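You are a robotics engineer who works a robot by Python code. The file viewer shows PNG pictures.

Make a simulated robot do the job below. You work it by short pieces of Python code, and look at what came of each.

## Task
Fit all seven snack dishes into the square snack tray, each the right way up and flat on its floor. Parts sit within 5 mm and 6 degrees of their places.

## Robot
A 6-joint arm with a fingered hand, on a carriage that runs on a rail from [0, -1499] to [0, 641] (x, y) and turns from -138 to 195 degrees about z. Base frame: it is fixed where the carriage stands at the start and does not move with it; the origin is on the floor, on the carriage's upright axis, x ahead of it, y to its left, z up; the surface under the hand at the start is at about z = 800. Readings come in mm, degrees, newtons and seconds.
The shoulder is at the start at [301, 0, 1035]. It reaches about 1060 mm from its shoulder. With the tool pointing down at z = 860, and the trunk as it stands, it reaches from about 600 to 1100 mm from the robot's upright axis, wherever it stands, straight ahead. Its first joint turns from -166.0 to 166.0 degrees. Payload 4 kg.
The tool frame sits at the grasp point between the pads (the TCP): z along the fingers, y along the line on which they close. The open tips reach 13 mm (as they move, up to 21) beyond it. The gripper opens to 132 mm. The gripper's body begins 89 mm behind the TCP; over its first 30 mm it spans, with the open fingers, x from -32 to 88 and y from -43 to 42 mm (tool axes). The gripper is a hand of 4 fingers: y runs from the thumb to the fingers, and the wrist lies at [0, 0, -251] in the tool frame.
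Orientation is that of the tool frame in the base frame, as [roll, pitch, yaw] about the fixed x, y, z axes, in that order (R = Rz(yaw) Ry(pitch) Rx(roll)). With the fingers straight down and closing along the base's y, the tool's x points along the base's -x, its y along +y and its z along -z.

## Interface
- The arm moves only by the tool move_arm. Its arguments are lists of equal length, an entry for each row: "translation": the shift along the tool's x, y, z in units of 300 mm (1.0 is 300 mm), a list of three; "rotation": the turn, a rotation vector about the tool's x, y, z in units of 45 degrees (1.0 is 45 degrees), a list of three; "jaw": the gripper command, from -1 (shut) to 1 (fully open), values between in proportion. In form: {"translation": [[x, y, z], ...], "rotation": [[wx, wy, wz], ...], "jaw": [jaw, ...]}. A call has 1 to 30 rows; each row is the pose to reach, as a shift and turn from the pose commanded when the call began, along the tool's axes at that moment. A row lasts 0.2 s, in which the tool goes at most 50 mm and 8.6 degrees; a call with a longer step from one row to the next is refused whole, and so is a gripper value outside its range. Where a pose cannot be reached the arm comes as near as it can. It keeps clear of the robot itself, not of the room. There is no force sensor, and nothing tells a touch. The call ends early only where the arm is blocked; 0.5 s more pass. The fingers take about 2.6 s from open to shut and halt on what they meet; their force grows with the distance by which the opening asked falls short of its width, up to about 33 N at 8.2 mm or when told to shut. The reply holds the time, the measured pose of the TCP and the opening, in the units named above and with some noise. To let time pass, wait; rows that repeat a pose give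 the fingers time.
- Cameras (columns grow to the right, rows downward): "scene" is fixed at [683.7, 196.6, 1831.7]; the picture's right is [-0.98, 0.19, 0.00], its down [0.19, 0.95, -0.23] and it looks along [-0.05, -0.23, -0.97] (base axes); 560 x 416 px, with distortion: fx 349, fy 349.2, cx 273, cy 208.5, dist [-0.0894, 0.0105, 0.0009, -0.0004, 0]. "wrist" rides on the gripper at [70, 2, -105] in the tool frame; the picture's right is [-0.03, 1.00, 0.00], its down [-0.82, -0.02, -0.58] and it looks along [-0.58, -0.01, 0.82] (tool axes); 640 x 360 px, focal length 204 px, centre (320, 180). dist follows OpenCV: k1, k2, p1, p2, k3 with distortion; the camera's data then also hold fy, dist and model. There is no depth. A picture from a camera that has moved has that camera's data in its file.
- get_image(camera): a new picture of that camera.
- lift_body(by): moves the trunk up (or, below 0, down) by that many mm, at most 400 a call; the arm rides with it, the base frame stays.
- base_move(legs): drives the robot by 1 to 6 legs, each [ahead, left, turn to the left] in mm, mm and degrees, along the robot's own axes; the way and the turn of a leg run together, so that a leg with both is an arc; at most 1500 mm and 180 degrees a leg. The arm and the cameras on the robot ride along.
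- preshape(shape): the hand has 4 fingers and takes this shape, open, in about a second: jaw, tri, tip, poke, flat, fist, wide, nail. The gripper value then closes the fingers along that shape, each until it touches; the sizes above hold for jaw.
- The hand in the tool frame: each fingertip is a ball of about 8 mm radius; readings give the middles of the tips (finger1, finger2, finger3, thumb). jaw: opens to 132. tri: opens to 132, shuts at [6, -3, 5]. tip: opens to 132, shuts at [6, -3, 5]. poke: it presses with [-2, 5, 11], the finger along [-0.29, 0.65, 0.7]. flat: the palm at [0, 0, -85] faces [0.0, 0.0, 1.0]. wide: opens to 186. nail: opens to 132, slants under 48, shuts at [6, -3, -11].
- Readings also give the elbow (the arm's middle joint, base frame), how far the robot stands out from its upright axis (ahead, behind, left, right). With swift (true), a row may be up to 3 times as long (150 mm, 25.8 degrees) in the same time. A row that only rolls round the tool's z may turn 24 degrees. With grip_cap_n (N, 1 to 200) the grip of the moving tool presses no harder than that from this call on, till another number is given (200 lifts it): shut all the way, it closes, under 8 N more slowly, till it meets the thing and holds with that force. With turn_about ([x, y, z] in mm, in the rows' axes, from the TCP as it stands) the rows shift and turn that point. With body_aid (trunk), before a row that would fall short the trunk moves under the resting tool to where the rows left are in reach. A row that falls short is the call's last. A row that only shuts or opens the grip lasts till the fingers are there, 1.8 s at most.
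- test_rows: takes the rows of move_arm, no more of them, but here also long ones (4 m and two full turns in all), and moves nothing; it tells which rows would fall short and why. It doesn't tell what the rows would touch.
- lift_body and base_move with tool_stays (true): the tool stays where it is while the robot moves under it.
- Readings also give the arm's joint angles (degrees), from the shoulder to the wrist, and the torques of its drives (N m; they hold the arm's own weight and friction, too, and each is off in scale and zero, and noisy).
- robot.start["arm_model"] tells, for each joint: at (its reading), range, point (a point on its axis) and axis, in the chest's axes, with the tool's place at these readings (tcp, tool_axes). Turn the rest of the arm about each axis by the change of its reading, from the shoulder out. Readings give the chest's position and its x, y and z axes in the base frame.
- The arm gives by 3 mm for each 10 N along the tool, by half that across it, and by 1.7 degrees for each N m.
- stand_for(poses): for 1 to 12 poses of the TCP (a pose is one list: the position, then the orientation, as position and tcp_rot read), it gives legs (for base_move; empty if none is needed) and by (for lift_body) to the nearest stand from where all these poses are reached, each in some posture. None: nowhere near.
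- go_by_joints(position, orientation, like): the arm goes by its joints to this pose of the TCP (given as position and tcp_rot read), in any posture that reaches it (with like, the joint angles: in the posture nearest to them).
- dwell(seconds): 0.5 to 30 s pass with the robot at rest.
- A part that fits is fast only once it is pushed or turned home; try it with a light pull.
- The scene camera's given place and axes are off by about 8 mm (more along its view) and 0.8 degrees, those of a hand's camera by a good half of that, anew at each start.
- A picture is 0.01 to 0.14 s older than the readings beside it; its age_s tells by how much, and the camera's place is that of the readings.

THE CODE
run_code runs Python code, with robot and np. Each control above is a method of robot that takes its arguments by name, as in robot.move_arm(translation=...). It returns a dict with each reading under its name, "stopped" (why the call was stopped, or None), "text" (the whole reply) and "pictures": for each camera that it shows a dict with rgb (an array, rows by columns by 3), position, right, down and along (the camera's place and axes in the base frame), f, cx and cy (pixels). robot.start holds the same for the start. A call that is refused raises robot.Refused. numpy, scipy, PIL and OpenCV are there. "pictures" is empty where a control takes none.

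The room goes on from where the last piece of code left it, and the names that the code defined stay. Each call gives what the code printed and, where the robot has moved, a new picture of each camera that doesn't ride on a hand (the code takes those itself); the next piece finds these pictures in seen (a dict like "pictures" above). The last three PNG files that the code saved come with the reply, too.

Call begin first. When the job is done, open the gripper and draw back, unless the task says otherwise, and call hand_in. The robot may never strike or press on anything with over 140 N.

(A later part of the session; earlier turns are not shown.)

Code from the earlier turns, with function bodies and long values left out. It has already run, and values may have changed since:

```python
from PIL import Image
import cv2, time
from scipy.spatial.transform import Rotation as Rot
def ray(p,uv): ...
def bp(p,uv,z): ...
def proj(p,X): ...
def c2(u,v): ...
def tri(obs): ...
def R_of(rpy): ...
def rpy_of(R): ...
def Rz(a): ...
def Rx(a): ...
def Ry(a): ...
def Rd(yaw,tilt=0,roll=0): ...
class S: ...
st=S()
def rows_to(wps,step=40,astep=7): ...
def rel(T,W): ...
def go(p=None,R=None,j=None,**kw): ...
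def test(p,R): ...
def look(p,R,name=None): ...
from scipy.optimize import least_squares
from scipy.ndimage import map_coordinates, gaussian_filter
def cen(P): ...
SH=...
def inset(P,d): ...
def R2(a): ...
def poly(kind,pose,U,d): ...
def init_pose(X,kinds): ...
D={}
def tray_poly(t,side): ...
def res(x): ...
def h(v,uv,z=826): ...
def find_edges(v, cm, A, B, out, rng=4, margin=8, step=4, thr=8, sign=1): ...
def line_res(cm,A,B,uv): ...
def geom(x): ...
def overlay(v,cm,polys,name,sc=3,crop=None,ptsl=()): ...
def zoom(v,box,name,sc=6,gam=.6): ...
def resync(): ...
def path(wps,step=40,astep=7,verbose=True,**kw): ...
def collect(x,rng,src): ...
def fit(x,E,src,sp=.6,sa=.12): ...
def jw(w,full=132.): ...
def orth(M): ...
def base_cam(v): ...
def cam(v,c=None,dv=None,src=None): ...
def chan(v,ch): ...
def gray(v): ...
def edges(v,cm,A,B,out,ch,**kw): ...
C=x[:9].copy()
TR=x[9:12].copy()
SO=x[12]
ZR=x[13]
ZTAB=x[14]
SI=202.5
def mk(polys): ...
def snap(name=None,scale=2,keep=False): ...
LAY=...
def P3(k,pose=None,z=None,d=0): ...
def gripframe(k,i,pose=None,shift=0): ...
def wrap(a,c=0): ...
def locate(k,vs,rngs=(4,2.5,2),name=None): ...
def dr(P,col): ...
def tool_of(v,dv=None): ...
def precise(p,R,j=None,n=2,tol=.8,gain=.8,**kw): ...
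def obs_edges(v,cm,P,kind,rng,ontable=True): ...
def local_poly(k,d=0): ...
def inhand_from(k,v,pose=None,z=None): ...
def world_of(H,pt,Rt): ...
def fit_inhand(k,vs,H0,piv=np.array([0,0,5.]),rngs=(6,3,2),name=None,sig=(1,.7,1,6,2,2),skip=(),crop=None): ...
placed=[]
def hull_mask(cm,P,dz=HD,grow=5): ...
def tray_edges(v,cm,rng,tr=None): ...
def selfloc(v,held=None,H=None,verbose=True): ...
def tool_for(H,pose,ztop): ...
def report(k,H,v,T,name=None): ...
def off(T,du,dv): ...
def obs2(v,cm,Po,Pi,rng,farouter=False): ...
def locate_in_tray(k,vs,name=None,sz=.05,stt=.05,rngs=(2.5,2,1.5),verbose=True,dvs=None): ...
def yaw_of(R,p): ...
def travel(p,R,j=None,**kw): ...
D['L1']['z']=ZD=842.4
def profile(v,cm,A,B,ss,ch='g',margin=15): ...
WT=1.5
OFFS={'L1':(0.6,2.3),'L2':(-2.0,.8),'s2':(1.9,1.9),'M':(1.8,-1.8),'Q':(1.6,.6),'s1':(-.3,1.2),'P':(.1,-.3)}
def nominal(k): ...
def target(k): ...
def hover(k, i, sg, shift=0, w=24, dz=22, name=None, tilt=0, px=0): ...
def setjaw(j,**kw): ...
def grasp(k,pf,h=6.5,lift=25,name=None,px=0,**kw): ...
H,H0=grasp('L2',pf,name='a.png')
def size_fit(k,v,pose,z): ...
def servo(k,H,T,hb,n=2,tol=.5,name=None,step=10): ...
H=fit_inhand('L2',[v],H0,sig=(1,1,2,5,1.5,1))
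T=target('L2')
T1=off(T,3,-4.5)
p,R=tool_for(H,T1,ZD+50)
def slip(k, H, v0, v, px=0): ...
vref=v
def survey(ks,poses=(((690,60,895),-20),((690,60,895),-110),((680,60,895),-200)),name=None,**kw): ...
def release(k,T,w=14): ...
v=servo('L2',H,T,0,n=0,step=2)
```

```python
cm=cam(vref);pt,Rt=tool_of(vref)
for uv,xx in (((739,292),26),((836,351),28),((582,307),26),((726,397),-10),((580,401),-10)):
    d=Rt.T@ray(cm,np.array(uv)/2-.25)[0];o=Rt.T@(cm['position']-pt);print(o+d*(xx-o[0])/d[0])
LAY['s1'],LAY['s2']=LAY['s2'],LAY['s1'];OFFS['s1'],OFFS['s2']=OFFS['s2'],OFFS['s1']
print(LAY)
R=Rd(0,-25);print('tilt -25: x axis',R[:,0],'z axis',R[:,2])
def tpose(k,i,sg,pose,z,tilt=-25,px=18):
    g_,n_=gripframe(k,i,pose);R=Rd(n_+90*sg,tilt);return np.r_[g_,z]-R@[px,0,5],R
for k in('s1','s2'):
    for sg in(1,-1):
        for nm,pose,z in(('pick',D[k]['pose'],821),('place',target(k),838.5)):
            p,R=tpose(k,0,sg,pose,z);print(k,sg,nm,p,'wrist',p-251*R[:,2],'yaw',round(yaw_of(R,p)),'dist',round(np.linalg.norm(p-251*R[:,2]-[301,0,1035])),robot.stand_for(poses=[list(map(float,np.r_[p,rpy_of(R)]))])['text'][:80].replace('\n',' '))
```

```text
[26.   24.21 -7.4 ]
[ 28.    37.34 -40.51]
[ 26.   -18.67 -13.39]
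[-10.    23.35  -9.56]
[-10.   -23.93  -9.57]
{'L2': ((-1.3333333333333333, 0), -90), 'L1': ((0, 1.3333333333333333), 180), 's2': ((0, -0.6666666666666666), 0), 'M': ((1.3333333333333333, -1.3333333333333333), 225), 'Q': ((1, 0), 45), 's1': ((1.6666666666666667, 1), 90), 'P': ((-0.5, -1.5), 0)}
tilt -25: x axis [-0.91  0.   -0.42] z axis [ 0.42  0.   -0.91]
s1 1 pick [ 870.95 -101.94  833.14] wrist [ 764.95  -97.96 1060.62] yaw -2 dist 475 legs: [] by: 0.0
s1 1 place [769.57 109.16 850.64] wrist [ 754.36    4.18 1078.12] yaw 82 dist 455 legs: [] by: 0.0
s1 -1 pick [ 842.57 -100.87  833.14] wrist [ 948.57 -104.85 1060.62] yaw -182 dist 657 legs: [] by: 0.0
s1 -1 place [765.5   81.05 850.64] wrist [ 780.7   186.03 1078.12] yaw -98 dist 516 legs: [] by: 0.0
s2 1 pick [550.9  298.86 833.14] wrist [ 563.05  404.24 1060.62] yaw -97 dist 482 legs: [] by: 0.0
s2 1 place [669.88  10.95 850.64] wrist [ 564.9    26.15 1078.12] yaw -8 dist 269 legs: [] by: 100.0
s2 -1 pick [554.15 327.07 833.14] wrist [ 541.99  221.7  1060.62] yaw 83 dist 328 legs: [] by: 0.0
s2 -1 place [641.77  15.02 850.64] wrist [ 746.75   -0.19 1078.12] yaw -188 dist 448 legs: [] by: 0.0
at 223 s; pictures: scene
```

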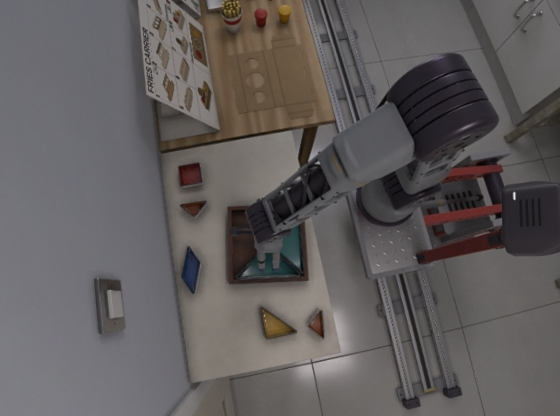

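```python
AM=robot.start['arm_model'];JI=[0,1,3,4,5,6]
def fk(q):
    R=np.eye(3);t=np.zeros(3)
    for j in JI:
        Rj=Rot.from_rotvec(np.radians(q[j]-AM['at'][j])*np.array(AM['axis'][j])).as_matrix();pj=np.array(AM['point'][j])
        t=t+R@(pj-Rj@pj);R=R@Rj
    return t+R@np.array(AM['tcp'])+np.array(st.last['chest position']),R@np.array(AM['tool_axes']).T
def ik(p,R):
    q1=-np.degrees(np.arctan2(p[1],p[0]-301));q0=np.array([q1,20,120,0,40,-90-q1-yaw_of(R,p)])
    def full(a): q=np.zeros(7);q[JI]=a;return q
    def res(a): pp,RR=fk(full(a));return np.r_[pp-p,Rot.from_matrix(RR@R.T).as_rotvec()*300]
    return np.round(full(least_squares(res,q0).x),1)
print(fk(st.last['joint angles'])[0],st.last['position'])
for k,sg in(('s1',1),('s2',-1)):
    for nm,pose,z in(('pick',D[k]['pose'],821),('place',target(k),838.5)):
        for dz in(0,50): print(k,nm,dz,ik(*tpose(k,0,sg,pose,z+dz)))
for k,i in(('M',0),('Q',0),('Q',1),('Q',2),('Q',3),('P',0),('P',2)):
    for sg in(1,-1):
        print(k,i,sg,'pick',np.round(gripframe(k,i)[0]),round(gripframe(k,i)[1]),ik(*tpose(k,i,sg,D[k]['pose'],821,0,0))[[3,6]],'place',np.round(gripframe(k,i,target(k))[0]),round(gripframe(k,i,target(k))[1]),ik(*tpose(k,i,sg,target(k),838,0,0))[[3,6]])
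```

```text
[658.88  60.22 894.36] [659.7, 60.4, 894.2]
s1 pick 0 [  11.9   32.2    0.   119.3   47.4    5.6 -146.1]
s1 pick 50 [  11.9   26.6    0.   118.4   21.9   11.1 -120.4]
s1 place 0 [  -0.5   28.5    0.   122.7   47.7   34.4 -212.5]
s1 place 50 [  -0.5   22.8    0.   121.4   41.2   39.4 -204.4]
s2 pick 0 [-42.6  21.6   0.  143.7 -74.  -16.7 -54.7]
s2 pick 50 [ -42.6   13.5    0.   142.5   74.3   16.7 -201.7]
s2 place 0 [  0.   27.8   0.  124.    4.3  53.   94.8]
s2 place 50 [  0.   22.1   0.  122.7   4.   60.   95.5]
M 0 1 pick [670. 274.] -135 [121.7  -8.7] place [708.  -2.] 127 [130.3  53. ]
M 0 -1 pick [670. 274.] -135 [121.7 171.3] place [708.  -2.] 127 [ 130.3 -127. ]
Q 0 1 pick [ 886. -192.] -1 [ 91.2 162.4] place [733.  26.] -53 [ 126.  -123.4]
Q 0 -1 pick [ 886. -192.] -1 [ 91.2 -17.6] place [733.  26.] -53 [126.   56.6]
Q 1 1 pick [ 854. -159.] 89 [99.9 74.5] place [739.  71.] 37 [124.  152.4]
Q 1 -1 pick [ 854. -159.] 89 [  99.9 -105.5] place [739.  71.] 37 [124.  -27.6]
Q 2 1 pick [ 821. -191.] 179 [104.1 -19.7] place [694.  78.] 127 [131.3  64.4]
Q 2 -1 pick [ 821. -191.] 179 [104.1 160.3] place [694.  78.] 127 [ 131.3 -115.6]
Q 3 1 pick [ 854. -224.] -91 [  95.5 -111.5] place [687.  32.] -143 [133.4 -32. ]
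Q 3 -1 pick [ 854. -224.] -91 [95.5 68.5] place [687.  32.] -143 [133.4 148. ]
P 0 1 pick [870. 101.] 160 [99.4 29.8] place [624. -34.] -98 [143.3 -87.8]
P 0 -1 pick [870. 101.] 160 [  99.4 -150.2] place [624. -34.] -98 [143.3  92.3]
P 2 1 pick [912.  86.] -20 [  91.  -152.3] place [631.  10.] 82 [142.6 100. ]
P 2 -1 pick [912.  86.] -20 [91.  27.7] place [631.  10.] 82 [142.6 -80. ]
at 223 s; pictures: none, as the robot has not moved
```

```python
LAY['s1'],LAY['s2']=LAY['s2'],LAY['s1'];OFFS['s1'],OFFS['s2']=OFFS['s2'],OFFS['s1']
def travel(p,R,j=None,y0=None,y1=None,**kw):
    p=np.array(p,float);y0=yaw_of(st.R,st.p) if y0 is None else wrap(yaw_of(st.R,st.p),y0);y1=yaw_of(R,p) if y1 is None else wrap(yaw_of(R,p),y1);n=max(1,int(np.ceil(abs(y1-y0)/45)))
    A=Rz(-y0)@st.R;B=Rz(-y1)@R;rv=Rot.from_matrix(A.T@B).as_rotvec();j=st.jaw if j is None else j
    return path([(st.p+(p-st.p)*i/n,Rz(y0+(y1-y0)*i/n)@A@Rot.from_rotvec(rv*i/n).as_matrix(),j) for i in range(1,n+1)],**kw)
print(ik(*tpose('s2',0,1,D['s2']['pose'],821)),ik(*tpose('s2',0,1,D['s2']['pose'],880)))
g0,n0_=gripframe('s2',0);g1,_=gripframe('s2',0,shift=3);print(g0,g1,n0_,Rd(n0_+90)[:,0])
setjaw(jw(12))
travel((600,290,900),Rd(-97))
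pf=hover('s2',0,1,shift=3,w=12,tilt=-25,px=18,dz=20,name='a.png')
print(st.last['fingertips'])
```

```text
[-57.   32.8   0.  118.  -13.7  52.7  74.2] [-57.   26.4   0.  116.7 -12.5  60.1  72.1]
[552.52 312.97] [552.18 309.99] 173.41869464262183 [0.11 0.99 0.  ]
at [659.7  60.4 894.2] err [-0.3  0.4 -0.8] [-0.23 -0.16 -0.3 ] w 12.2 q [-9.7, 12.0, 0.0, 135.5, -0.4, 32.5, 110.2] t 226.0
at [599.4 291.3 897.1] err [-0.6  1.3 -2.9] [-0.33 -0.26  0.  ] w 12.4 q [-44.6, 17.2, 0.0, 126.5, -0.8, 36.4, 52.2] t 229.5
at [548.6 295.8 891.5] err [-1.95 -0.08 -0.62] [-0.36 -0.5  -0.16] w 12.4 q [-57.3, 26.4, 0.0, 117.1, -13.0, 60.0, 73.0] t 230.7
precise [550.25 295.73 855.57] err [-0.3  -0.15 -1.55] [-0.17  0.12  0.27] w 12.4 n 1
s2 [566.59 311.75 -96.66] change [ 0.16  0.39 -0.07] edges [(0, 11), (2, 12)] med 0.04774341956242864
[[17.7, 14.2, 4.9], [-18.0, 14.4, 5.2], [-18.1, -12.9, 4.8], [19.1, -13.9, 4.6]]
at 233 s; pictures: scene, a.png
```

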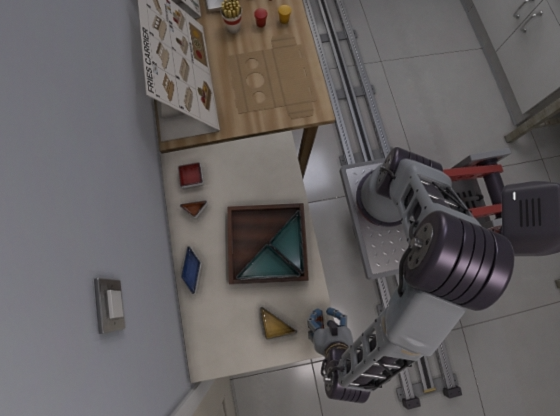

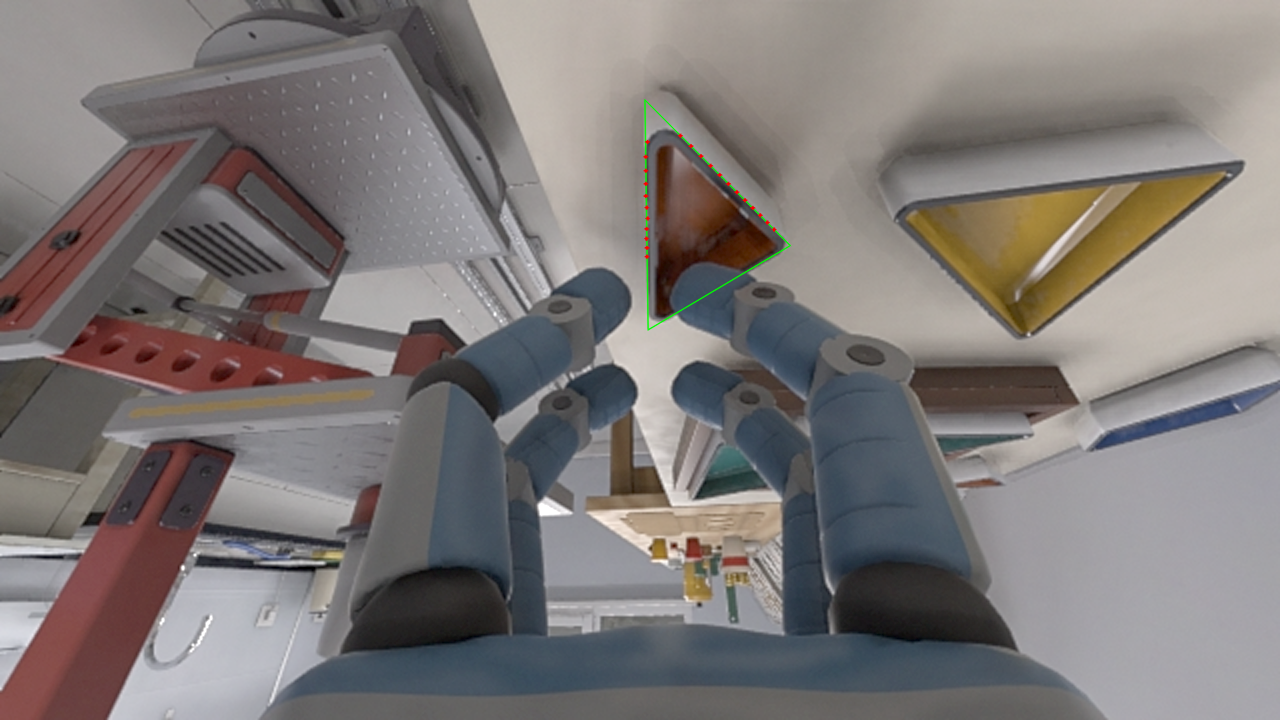

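```python
p,R=pf(D['s2']['z']+6);v2=precise(p,R,step=8,n=1);locate('s2',[v2])
p,R=pf(D['s2']['z']-4.2);v2=precise(p,R,step=4,n=1);locate('s2',[v2],name='a.png')
r=setjaw(-1);print(r['fingertips']);v3=snap();D['s2']['pose']=locate('s2',[v3],name='b.png')
H0=inhand_from('s2',v3);go(st.p+[0,0,8],step=3,verbose=False);r=go(st.p+[0,0,8],step=4);print(r['fingertips'])
v=snap();H=fit_inhand('s2',[v],H0,piv=np.array([18,0,5.]),name='c.png',sig=(.5,.5,.5,5,5,3))
```

```text
precise [551.18 296.07 843.34] err [ 0.49 -0.21  0.22] [ 0.28 -0.   -0.15] w 12.4 n 1
s2 [566.32 310.82 -96.64] change [-0.26 -0.93  0.02] edges [(0, 7), (2, 11)] med 0.05144108599502156
precise [551.71 295.46 832.92] err [ 1.02 -0.82  0.  ] [-0.11 -0.06 -0.16] w 12.6 n 1
s2 [567.18 312.22 -96.27] change [0.59 0.47 0.38] edges [(2, 7)] med 0.06255253141793007
at [552.  295.8 832.5] err [ 1.31 -0.49 -0.42] [-0.1   0.01 -0.14] w 1.0 q [-56.8, 32.8, 0.0, 118.3, -13.7, 52.5, 74.3] t 239.0
[[18.1, 7.7, 3.5], [-17.8, 6.2, 3.2], [-18.1, -2.4, 2.4], [18.0, -4.9, 4.1]]
s2 [566.62 311.77 -97.97] change [ 0.03  0.02 -1.31] edges [(2, 5)] med 0.15566235149665786
at [550.5 296.2 848.9] err [-0.19 -0.09 -0.02] [-0.1   0.01 -0.14] w 0.8 q [-56.8, 30.9, 0.0, 118.1, -13.3, 54.6, 73.7] t 241.2
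[[18.1, 7.7, 3.5], [-17.8, 6.2, 3.2], [-18.1, -2.4, 2.4], [19.5, -5.7, 4.4]]
inhand d [ 0.05  0.05  0.01  2.25 -2.94  1.31] world [565.79 312.13 840.7 ] [  -1.38   -3.06 -100.05] edges [(2, 7)] med 0.24
at 242 s; pictures: scene, a.png, b.png, c.png
```

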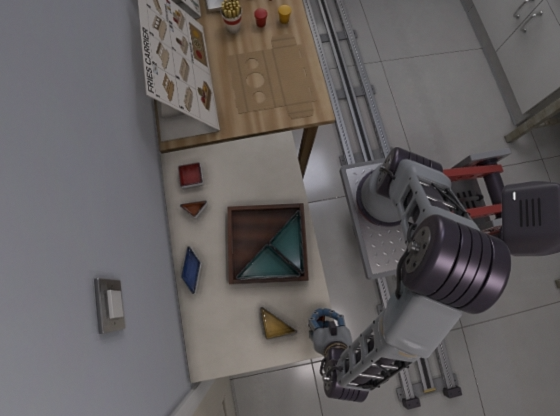

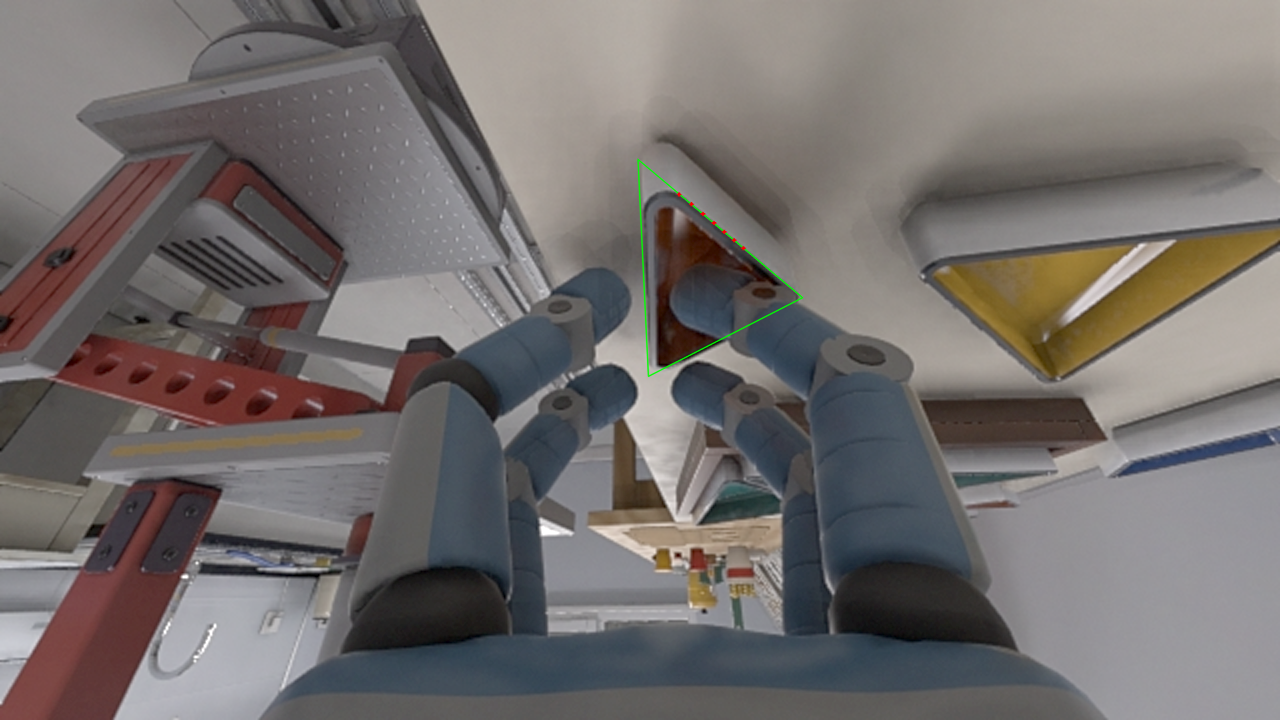

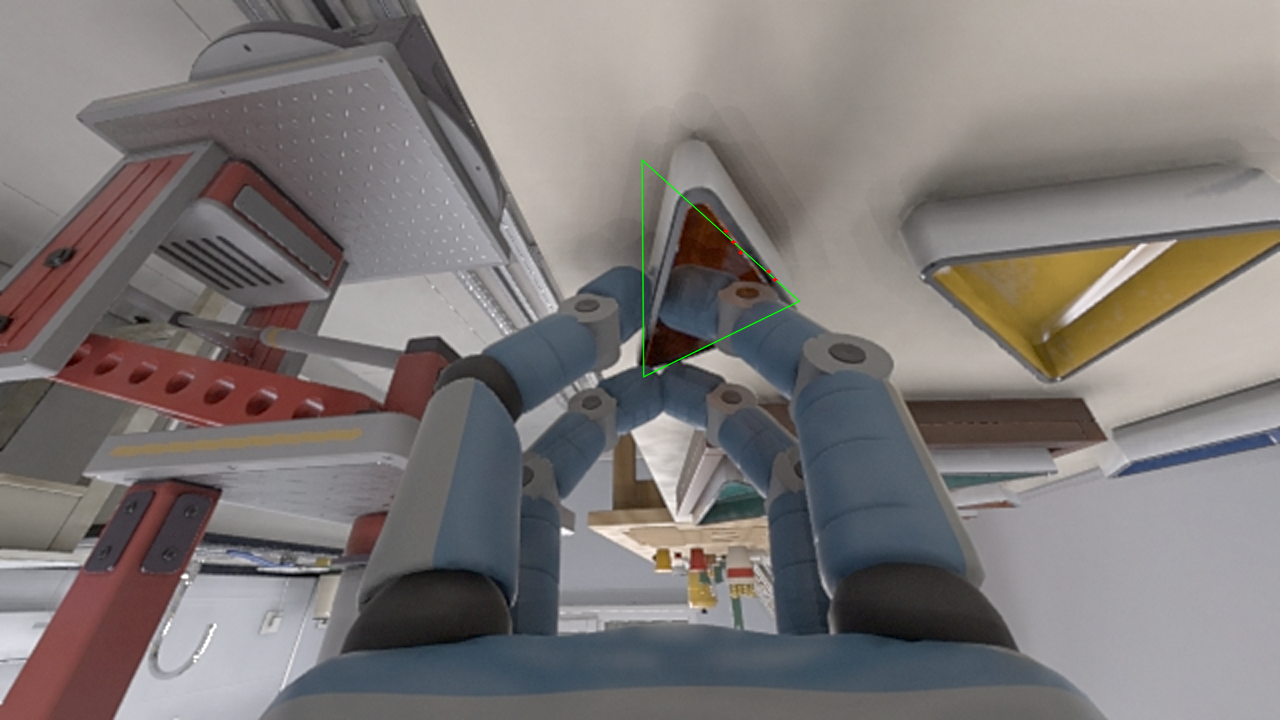

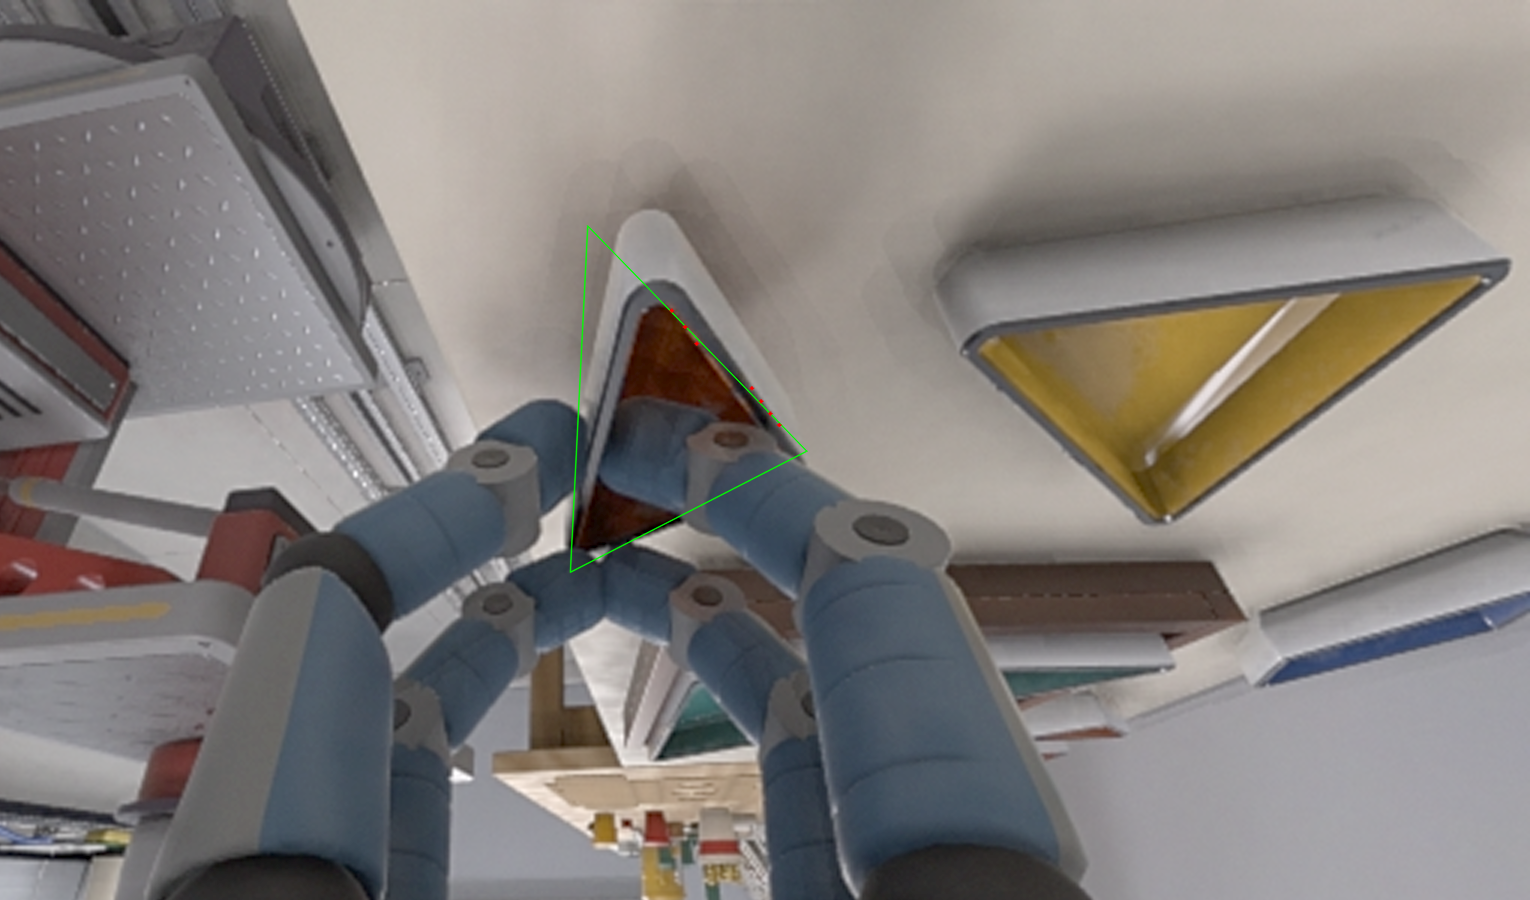

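```python
zoom(v,(290,50,430,210),'a.png',8,.7)
def rot_about(H,rv,piv): dR=Rot.from_rotvec(np.radians(rv)).as_matrix();return piv+dR@(H[0]-piv),dR@H[1]
piv=np.array([18,0,5.]);up=tool_of(v)[1].T@[0,0,1.]
Hpre=inhand_from('s2',v2,np.array([566.5,311.5,-96.6]))
for a in(-10,-14,-18):
    Hs=rot_about(Hpre,up*a,piv);H=fit_inhand('s2',[v],Hs,piv=piv,sig=(1,1,1,5,5,5),rngs=(5,3,2))
H=fit_inhand('s2',[v],H,piv=piv,sig=(1,1,1,5,5,5),rngs=(2,2),name='b.png',crop=(250,30,480,230))
```

```text
inhand d [ 0.6   1.32  0.01  3.58 -1.4  -1.27] world [567.22 310.16 839.91] [  -3.55   -2.1  -106.91] edges [(0, 6), (2, 10)] med 0.13
inhand d [ 0.59  1.24  0.01  2.35 -1.15 -5.03] world [567.16 310.14 839.81] [  -4.     -2.08 -106.98] edges [(0, 6), (2, 10)] med 0.12
inhand d [-0.72  3.39 -0.12 -2.04  1.9  -6.89] world [568.94 308.47 841.26] [  -1.59    1.5  -107.51] edges [(0, 5), (2, 8)] med 0.12
inhand d [-0.2   0.18 -0.06 -0.5  -0.52  0.01] world [569.08 308.4  841.52] [  -1.04    1.07 -107.3 ] edges [(0, 5), (2, 8)] med 0.09
at 242 s; pictures: a.png, b.png
```

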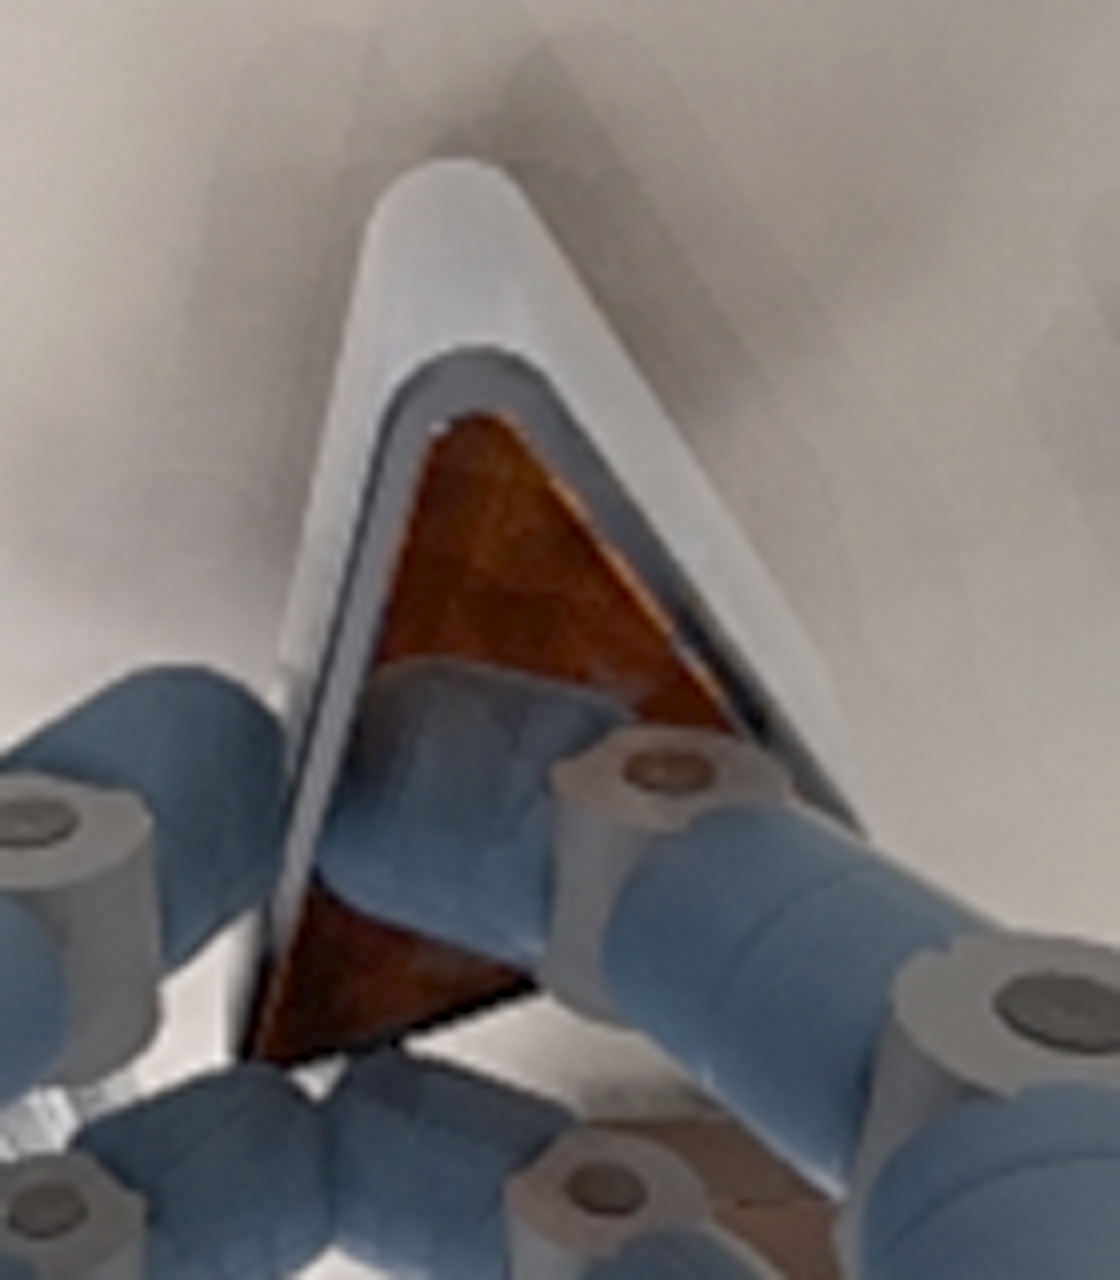

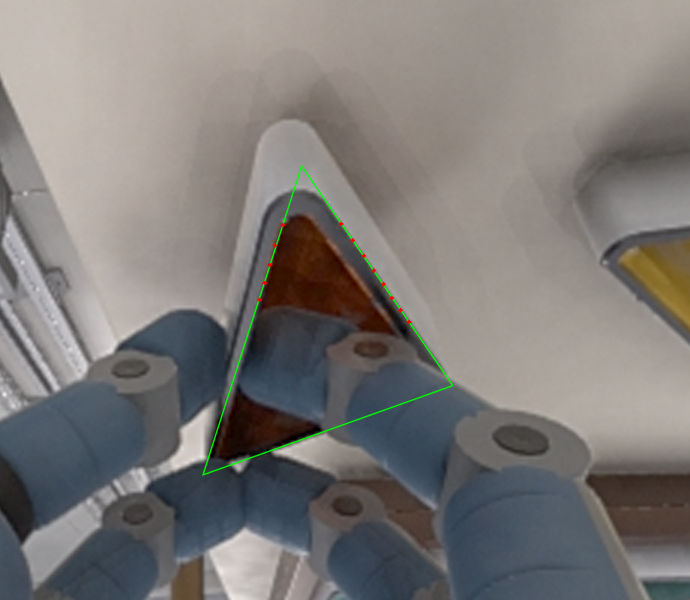

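```python
def refine_line(v,a,b,sign,n=12,rng=1.5,ch='g'):
    # sub-pixel points on the step near the picture line a-b; sign +1: brighter to the right of a->b (as seen)
    a=np.array(a,float);b=np.array(b,float);t=(b-a)/np.linalg.norm(b-a);nn=np.array([-t[1],t[0]]);s=np.arange(-rng-.5,rng+.51,.125);O=[];g=chan(v,ch)
    for f in np.linspace(0,1,n):
        u=a+(b-a)*f;Q=u+s[:,None]*nn
        pr=np.mean([map_coordinates(g,[(Q+k*t)[:,1],(Q+k*t)[:,0]],order=3,mode='nearest') for k in(-1,0,1)],0);d=sign*(pr[8:]-pr[:-8]);O.append(u+nn*s[4:-4][np.argmax(d)])
    return np.array(O)
zz=lambda u,w,o=(290,50),sc=8:np.array([o[0]+(u+.5)/sc-.5,o[1]+(w+.5)/sc-.5])
def fit_lines(k,v,H0,L,piv,sig,db=1.,hb=22.,name=None,crop=(250,30,480,230),free_b=False):
    cm=cam(v);n=len(SH[D[k]['kind']])
    def Hq(q): a=rot_about(H0,q[3:6],piv);return a[0]+q[:3],a[1]
    def PW(q):
        p,R=world_of(Hq(q),*tool_of(v));return {'t':local_poly(k,-.2)@R.T+p,'b':(local_poly(k,q[6])-[0,0,q[7]])@R.T+p}
    q0=np.r_[np.zeros(6),db,hb]
    def res(q):
        P=PW(q);return np.concatenate([line_res(cm,P[w][i],P[w][(i+1)%n],uv)/.5 for i,w,uv in L]+[(q-q0)/np.r_[sig,(2,2) if free_b else (.1,.1)]])
    o=least_squares(res,q0,loss='soft_l1');q=o.x;H=Hq(q);p,R=world_of(H,*tool_of(v));P=PW(q)
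    print(q,'world',p,rpy_of(R),[np.round(np.abs(line_res(cm,P[w][i],P[w][(i+1)%n],uv)).mean(),2) for i,w,uv in L])
    if name: overlay(v,cm,P.values(),name,6,crop=crop,ptsl=[uv for _,_,uv in L])
    return H,q
L=[(0,'t',refine_line(v,zz(372,450),zz(310,705),1)),(2,'t',refine_line(v,zz(565,405),zz(780,708),-1)),(1,'t',refine_line(v,zz(400,1045),zz(525,1002),1,n=6)),
   (0,'b',refine_line(v,zz(362,250),zz(296,590),-1)),(2,'b',refine_line(v,zz(540,215),zz(790,610),1))]
Hs=rot_about(Hpre,up*-11,piv)
H,q=fit_lines('s2',v,Hs,L[:3],piv,(1,1,1,5,5,5))
H,q=fit_lines('s2',v,Hs,L,piv,(1,1,1,5,5,5),free_b=True,name='a.png')
pp,RR=world_of(Hpre,*tool_of(v2))
overlay(v2,cam(v2),[local_poly('s2')@RR.T+pp,(local_poly('s2',q[6])-[0,0,q[7]])@RR.T+pp],'b.png',6,crop=(250,30,480,230))
```

```text
[ 0.48  2.17 -0.49 -1.38 -1.93 -0.98  1.   22.  ] world [567.77 310.45 841.47] [   1.09   -1.82 -106.15] [np.float64(0.09), np.float64(0.07), np.float64(0.16)]
[ 0.52  2.13 -0.7  -1.18 -1.78 -1.1   0.53 22.08] world [567.77 310.57 841.6 ] [   0.84   -1.72 -106.12] [np.float64(0.09), np.float64(0.06), np.float64(0.17), np.float64(0.07), np.float64(0.06)]
at 242 s; pictures: a.png, b.png
```

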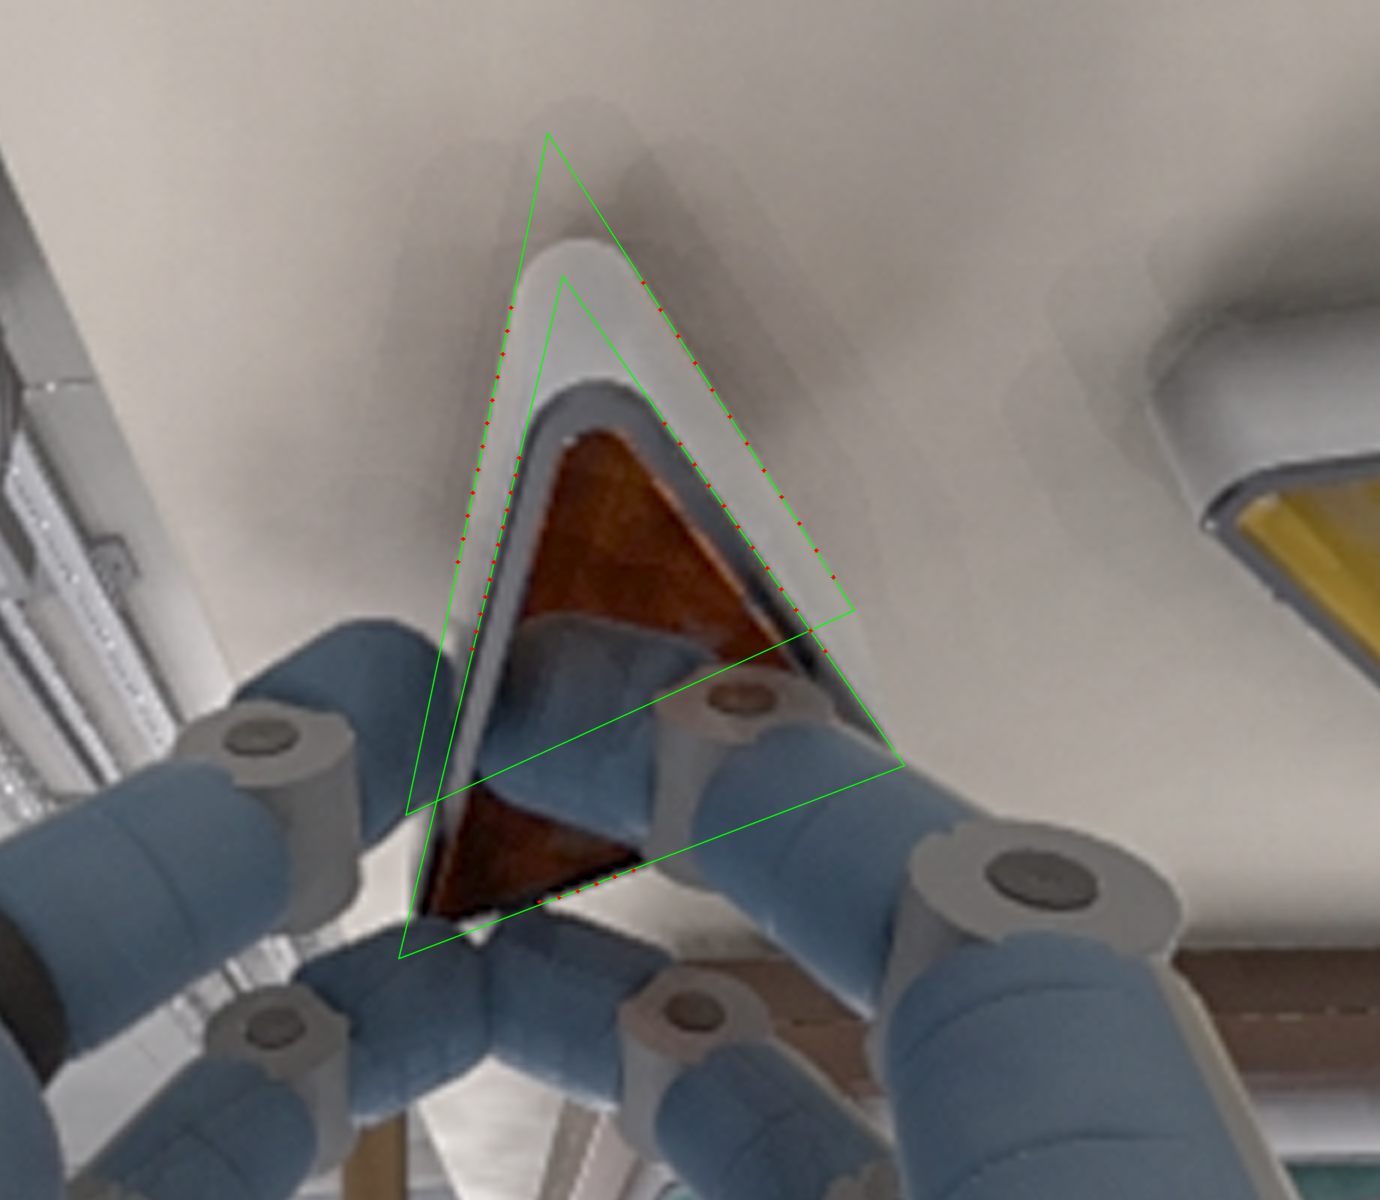

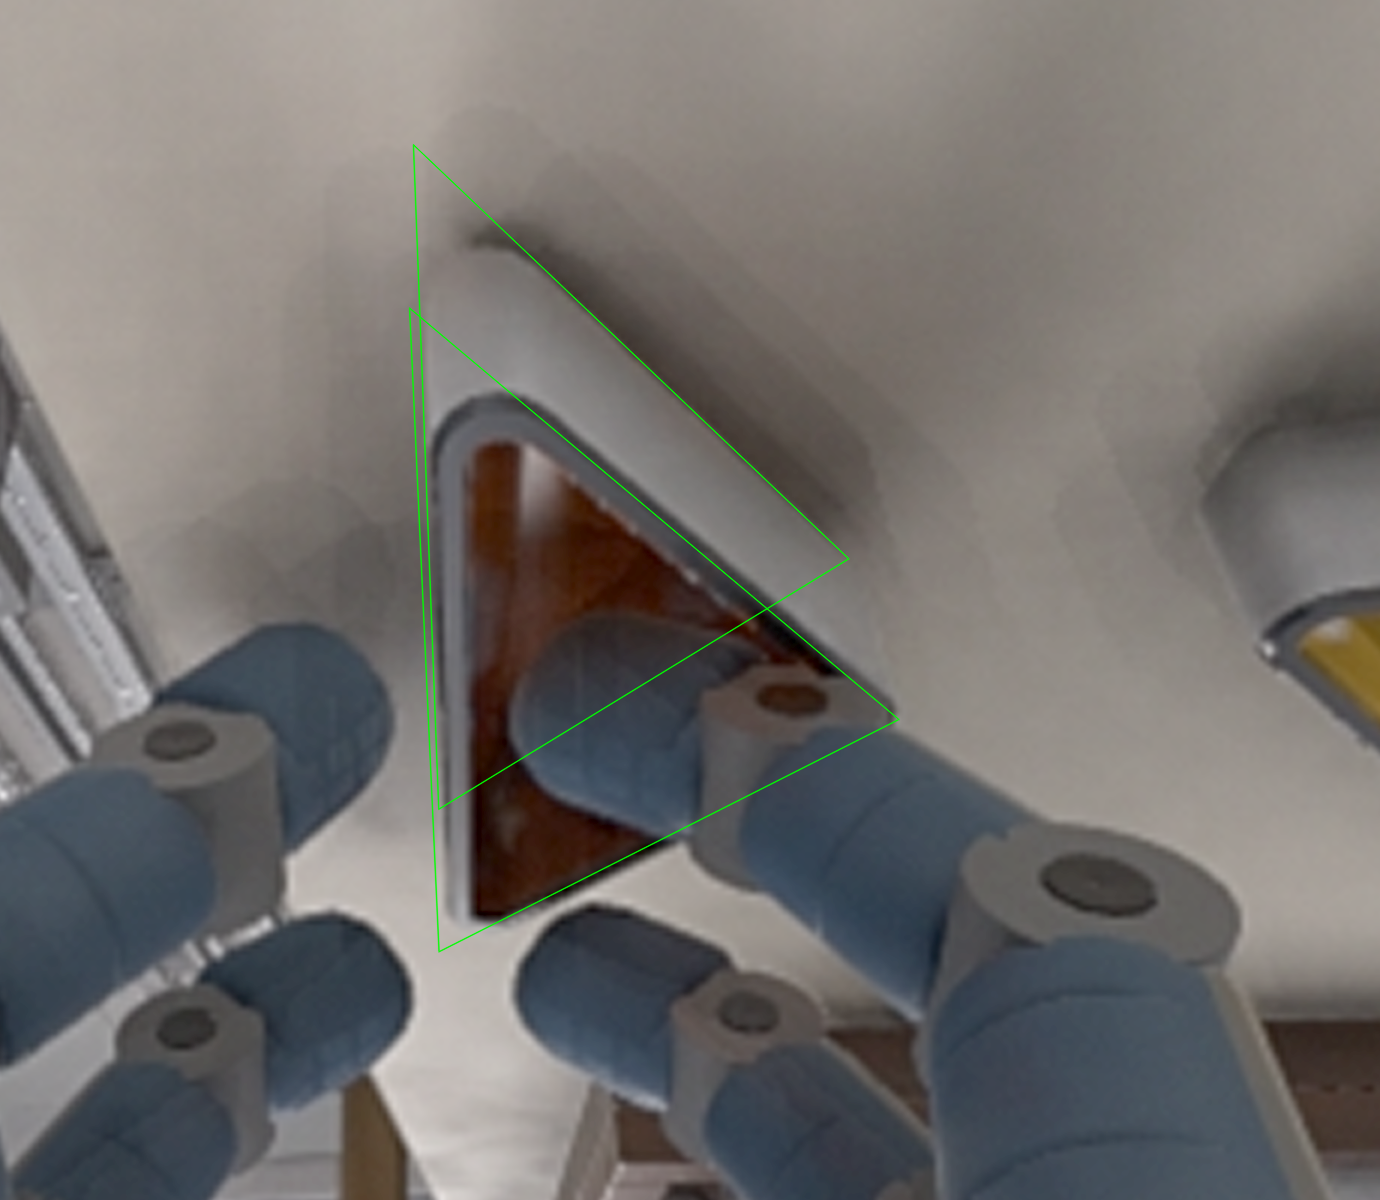

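```python
D['L1']['pose']=off(nominal('L1'),.7,2.1)
T=target('s2');T1=off(T,-2,-6);p,R=tool_for(H,T1,ZD+50);print(p,yaw_of(R,p),ik(p,R),ik(*tool_for(H,T,ZD)))
vref=v
go(np.r_[st.p[:2],p[2]],step=15)
pm=np.array([680,200,p[2]]);ym=-185
Rm=Rz(ym-yaw_of(st.R,st.p))@st.R;print(ik(pm,Rm))
travel(pm,Rm,step=22,astep=4)
travel(p,R,y1=-270,step=22,astep=4)
v=servo('s2',H,T1,32,n=1,name='a.png');slip('s2',H,vref,v)
```

```text
[765.72 108.38 899.48] 91.05739804336592 [  -1.1   23.7    0.   119.4   36.1   42.3 -208.3] [  -1.8   29.4    0.   120.2   41.2   36.9 -214.2]
at [551.2 296.5 900.4] err [0.51 0.21 0.92] [-0.1   0.01 -0.14] w 0.6 q [-56.8, 25.6, 0.0, 116.6, -12.4, 61.2, 71.8] t 243.0
[-21.5  29.5   0.  109.4  12.1  64.3 109. ]
at [680.3 199.2 899.1] err [ 0.3  -0.8  -0.38] [0.01 0.1  0.2 ] w 0.7 q [-21.3, 29.7, 0.0, 109.2, 12.1, 64.5, 108.6] t 248.8
at [765.8 107.8 898.3] err [ 0.08 -0.58 -1.18] [-0.05  0.26 -0.08] w 0.7 q [-1.0, 23.9, 0.0, 119.1, 35.8, 42.6, 152.0] t 254.2
selfloc [0. 0. 0. 0. 0. 0.] []
piece off target (u,v,deg) [-0.09 -0.27  0.01] bottom above floor 32.5 tilt [0.31 0.07]
   slip px [(0.2, 0.0), None, (0.5, -0.8)] tq -21.29 -6.03
at 256 s; pictures: scene, a.png
```

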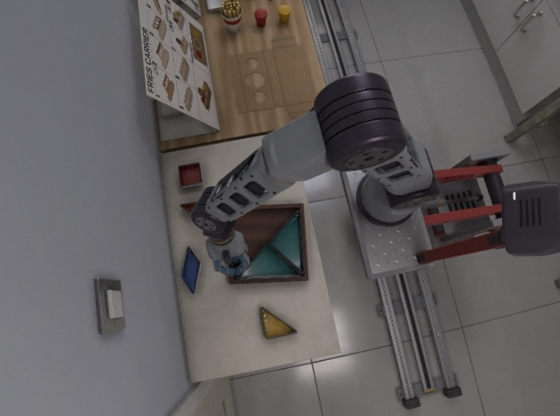

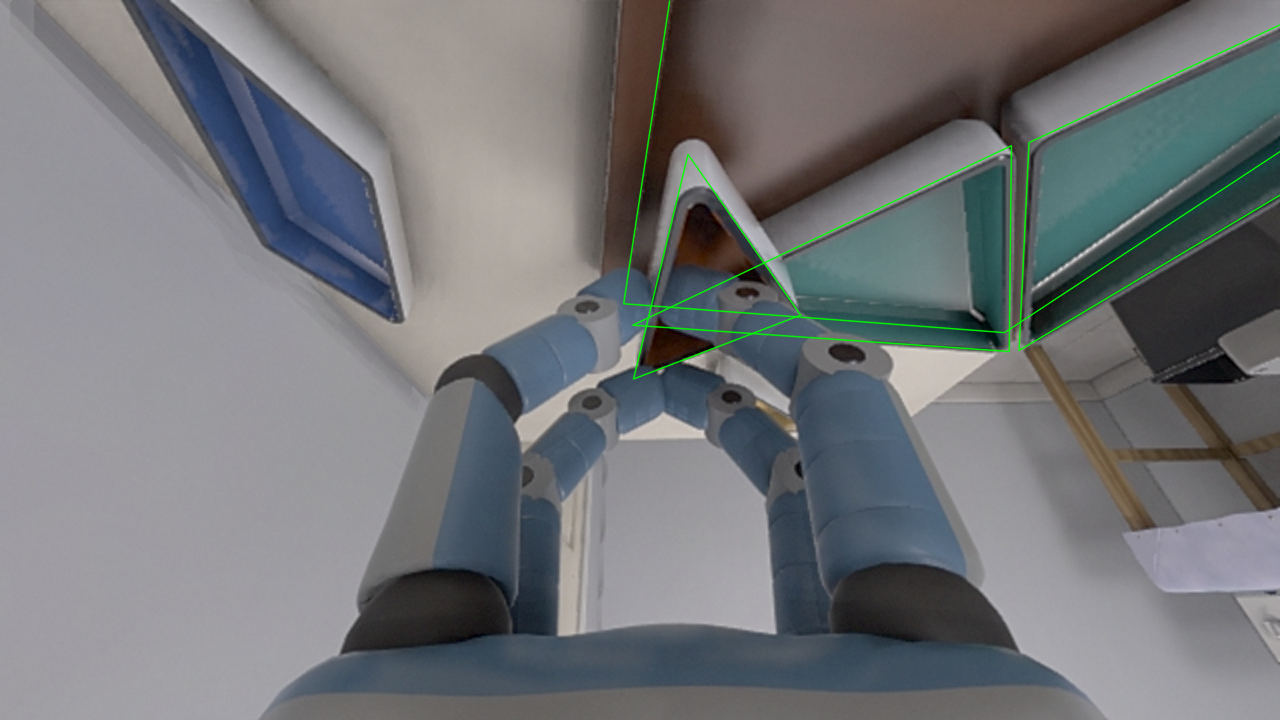

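```python
def overlay(v,cm,polys,name,sc=3,crop=None,ptsl=()):
    im=cv2.resize(v['rgb'],None,fx=sc,fy=sc,interpolation=cv2.INTER_CUBIC)
    im=np.clip((im/255.)**.7*255*1.1,0,255).astype(np.uint8)
    for P in polys:
        for i in range(len(P)):
            X=P[i]+np.outer(np.linspace(0,1,30),P[(i+1)%len(P)]-P[i]);X=X[((X-cm['position'])@cm['along'])>15]
            if len(X)>1: cv2.polylines(im,[np.int32(((proj(cm,X)+.5)*sc-.5)*16)],False,(0,255,0),1,cv2.LINE_AA,4)
    for uv in ptsl:
        for q in uv: cv2.circle(im,tuple(np.int32(((q+.5)*sc-.5)*16)),24,(255,0,0),-1,cv2.LINE_AA,4)
    if crop: im=im[crop[1]*sc:crop[3]*sc,crop[0]*sc:crop[2]*sc]
    Image.fromarray(im).save(name)
def hull_mask(cm,P,dz=24,grow=5):
    X=np.concatenate([P[i]+np.outer(np.linspace(0,1,15),P[(i+1)%len(P)]-P[i]) for i in range(len(P))]);X=np.r_[X,X-[0,0,dz]];X=X[((X-cm['position'])@cm['along'])>10];m=np.zeros((360,640),np.uint8)
    if len(X)<3: return m
    cv2.fillConvexPoly(m,cv2.convexHull(np.int32(np.clip(proj(cm,X),-3000,3000))),1);return cv2.dilate(m,np.ones((grow,grow),np.uint8))
def tray_edges(v,cm,rng,tr=None):
    tr=TR if tr is None else tr;E=[]
    for side_,z,kind in((SO,ZR,'o'),(SO,ZTAB,'b'),(SI,ZR,'i')):
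        P=np.c_[tray_poly(tr,side_),np.full(4,z)]
        for i in range(4):
            A,B=P[i],P[(i+1)%4];e=(B-A)/np.linalg.norm(B-A);out=np.cross(e,[0,0,1.]);s=(cm['position']-A)@out;H=cm['position'][2]-z
            if kind=='o' and s>-1: continue
            if kind=='b' and s<45: continue
            if kind=='i' and s>-.25*H: continue
            uv=edges(v,cm,A,B,out,'lum' if kind=='i' else 'g',rng=rng,margin=8,step=5,thr=5 if kind=='i' else 12)
            if len(uv)>=4: E.append((A,B,uv,kind+str(i)))
    return E
def selfloc(v,held=None,H=None,verbose=True):
    dv=np.zeros(6);v=dict(v);m0=v['mask']
    for rng in (3,2):
        cm=cam(v,C,dv);m=m0.copy();E=[]
        if held:
            p,R=world_of(H,*tool_of(v,dv));m|=hull_mask(cm,local_poly(held)@R.T+p);v['mask']=m.copy()
            for k in placed:
                P=P3(k)
                for i,w,uv in obs2(v,cm,P,P3(k,d=WT),rng):
                    if w=='o': E.append((P[i],P[(i+1)%len(P)],uv[::2],k+'_%d'%i))
        for k in placed: m|=hull_mask(cm,P3(k),13,1)
        v['mask']=m;E+=tray_edges(v,cm,rng)
        def res(q):
            cm=cam(v,C,q);return np.concatenate([line_res(cm,A,B,uv)/(.7 if len(n)==2 else 1.5) for A,B,uv,n in E]+[q[:3]/.45,q[3:]/.08])
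        o=least_squares(res,dv,loss='soft_l1');dv=o.x
    if verbose: print('selfloc',dv,[(n,len(uv),round(float(np.median(line_res(cam(v,C,dv),A,B,uv))),1)) for A,B,uv,n in E])
    return dv
print(D['L1'],D['L2']);D['L2']['z']=ZD
v=servo('s2',H,T1,27,n=1);slip('s2',H,vref,v)
v=servo('s2',H,T1,16,n=0,step=4,name='a.png');slip('s2',H,vref,v)
```

```text
{'kind': 'L', 'pose': array([673.15, 125.66, 171.76]), 'z': 842.4} {'kind': 'L', 'pose': array([595.79,  70.26, -98.22]), 'z': 842.4}
selfloc [-0.31 -0.09  0.23  0.01  0.03  0.03] [('L1_2', 9, -0.0), ('L2_1', 5, 0.2), ('L2_2', 20, 0.1)]
piece off target (u,v,deg) [-0.34 -0.24  0.05] bottom above floor 26.0 tilt [0.28 0.09]
   slip px [(0.0, 0.0), None, (0.5, -1.1)] tq -21.56 -5.46
selfloc [ 0.14 -0.31 -0.52 -0.03 -0.02  0.02] [('L1_2', 9, -0.3), ('L2_1', 4, -0.2), ('L2_2', 20, 0.1)]
piece off target (u,v,deg) [ 0.23 -1.35 -0.01] bottom above floor 16.0 tilt [0.27 0.11]
   slip px [(0.2, 0.0), None, (0.8, -0.5)] tq -21.62 -5.3
at 258 s; pictures: scene, a.png
```

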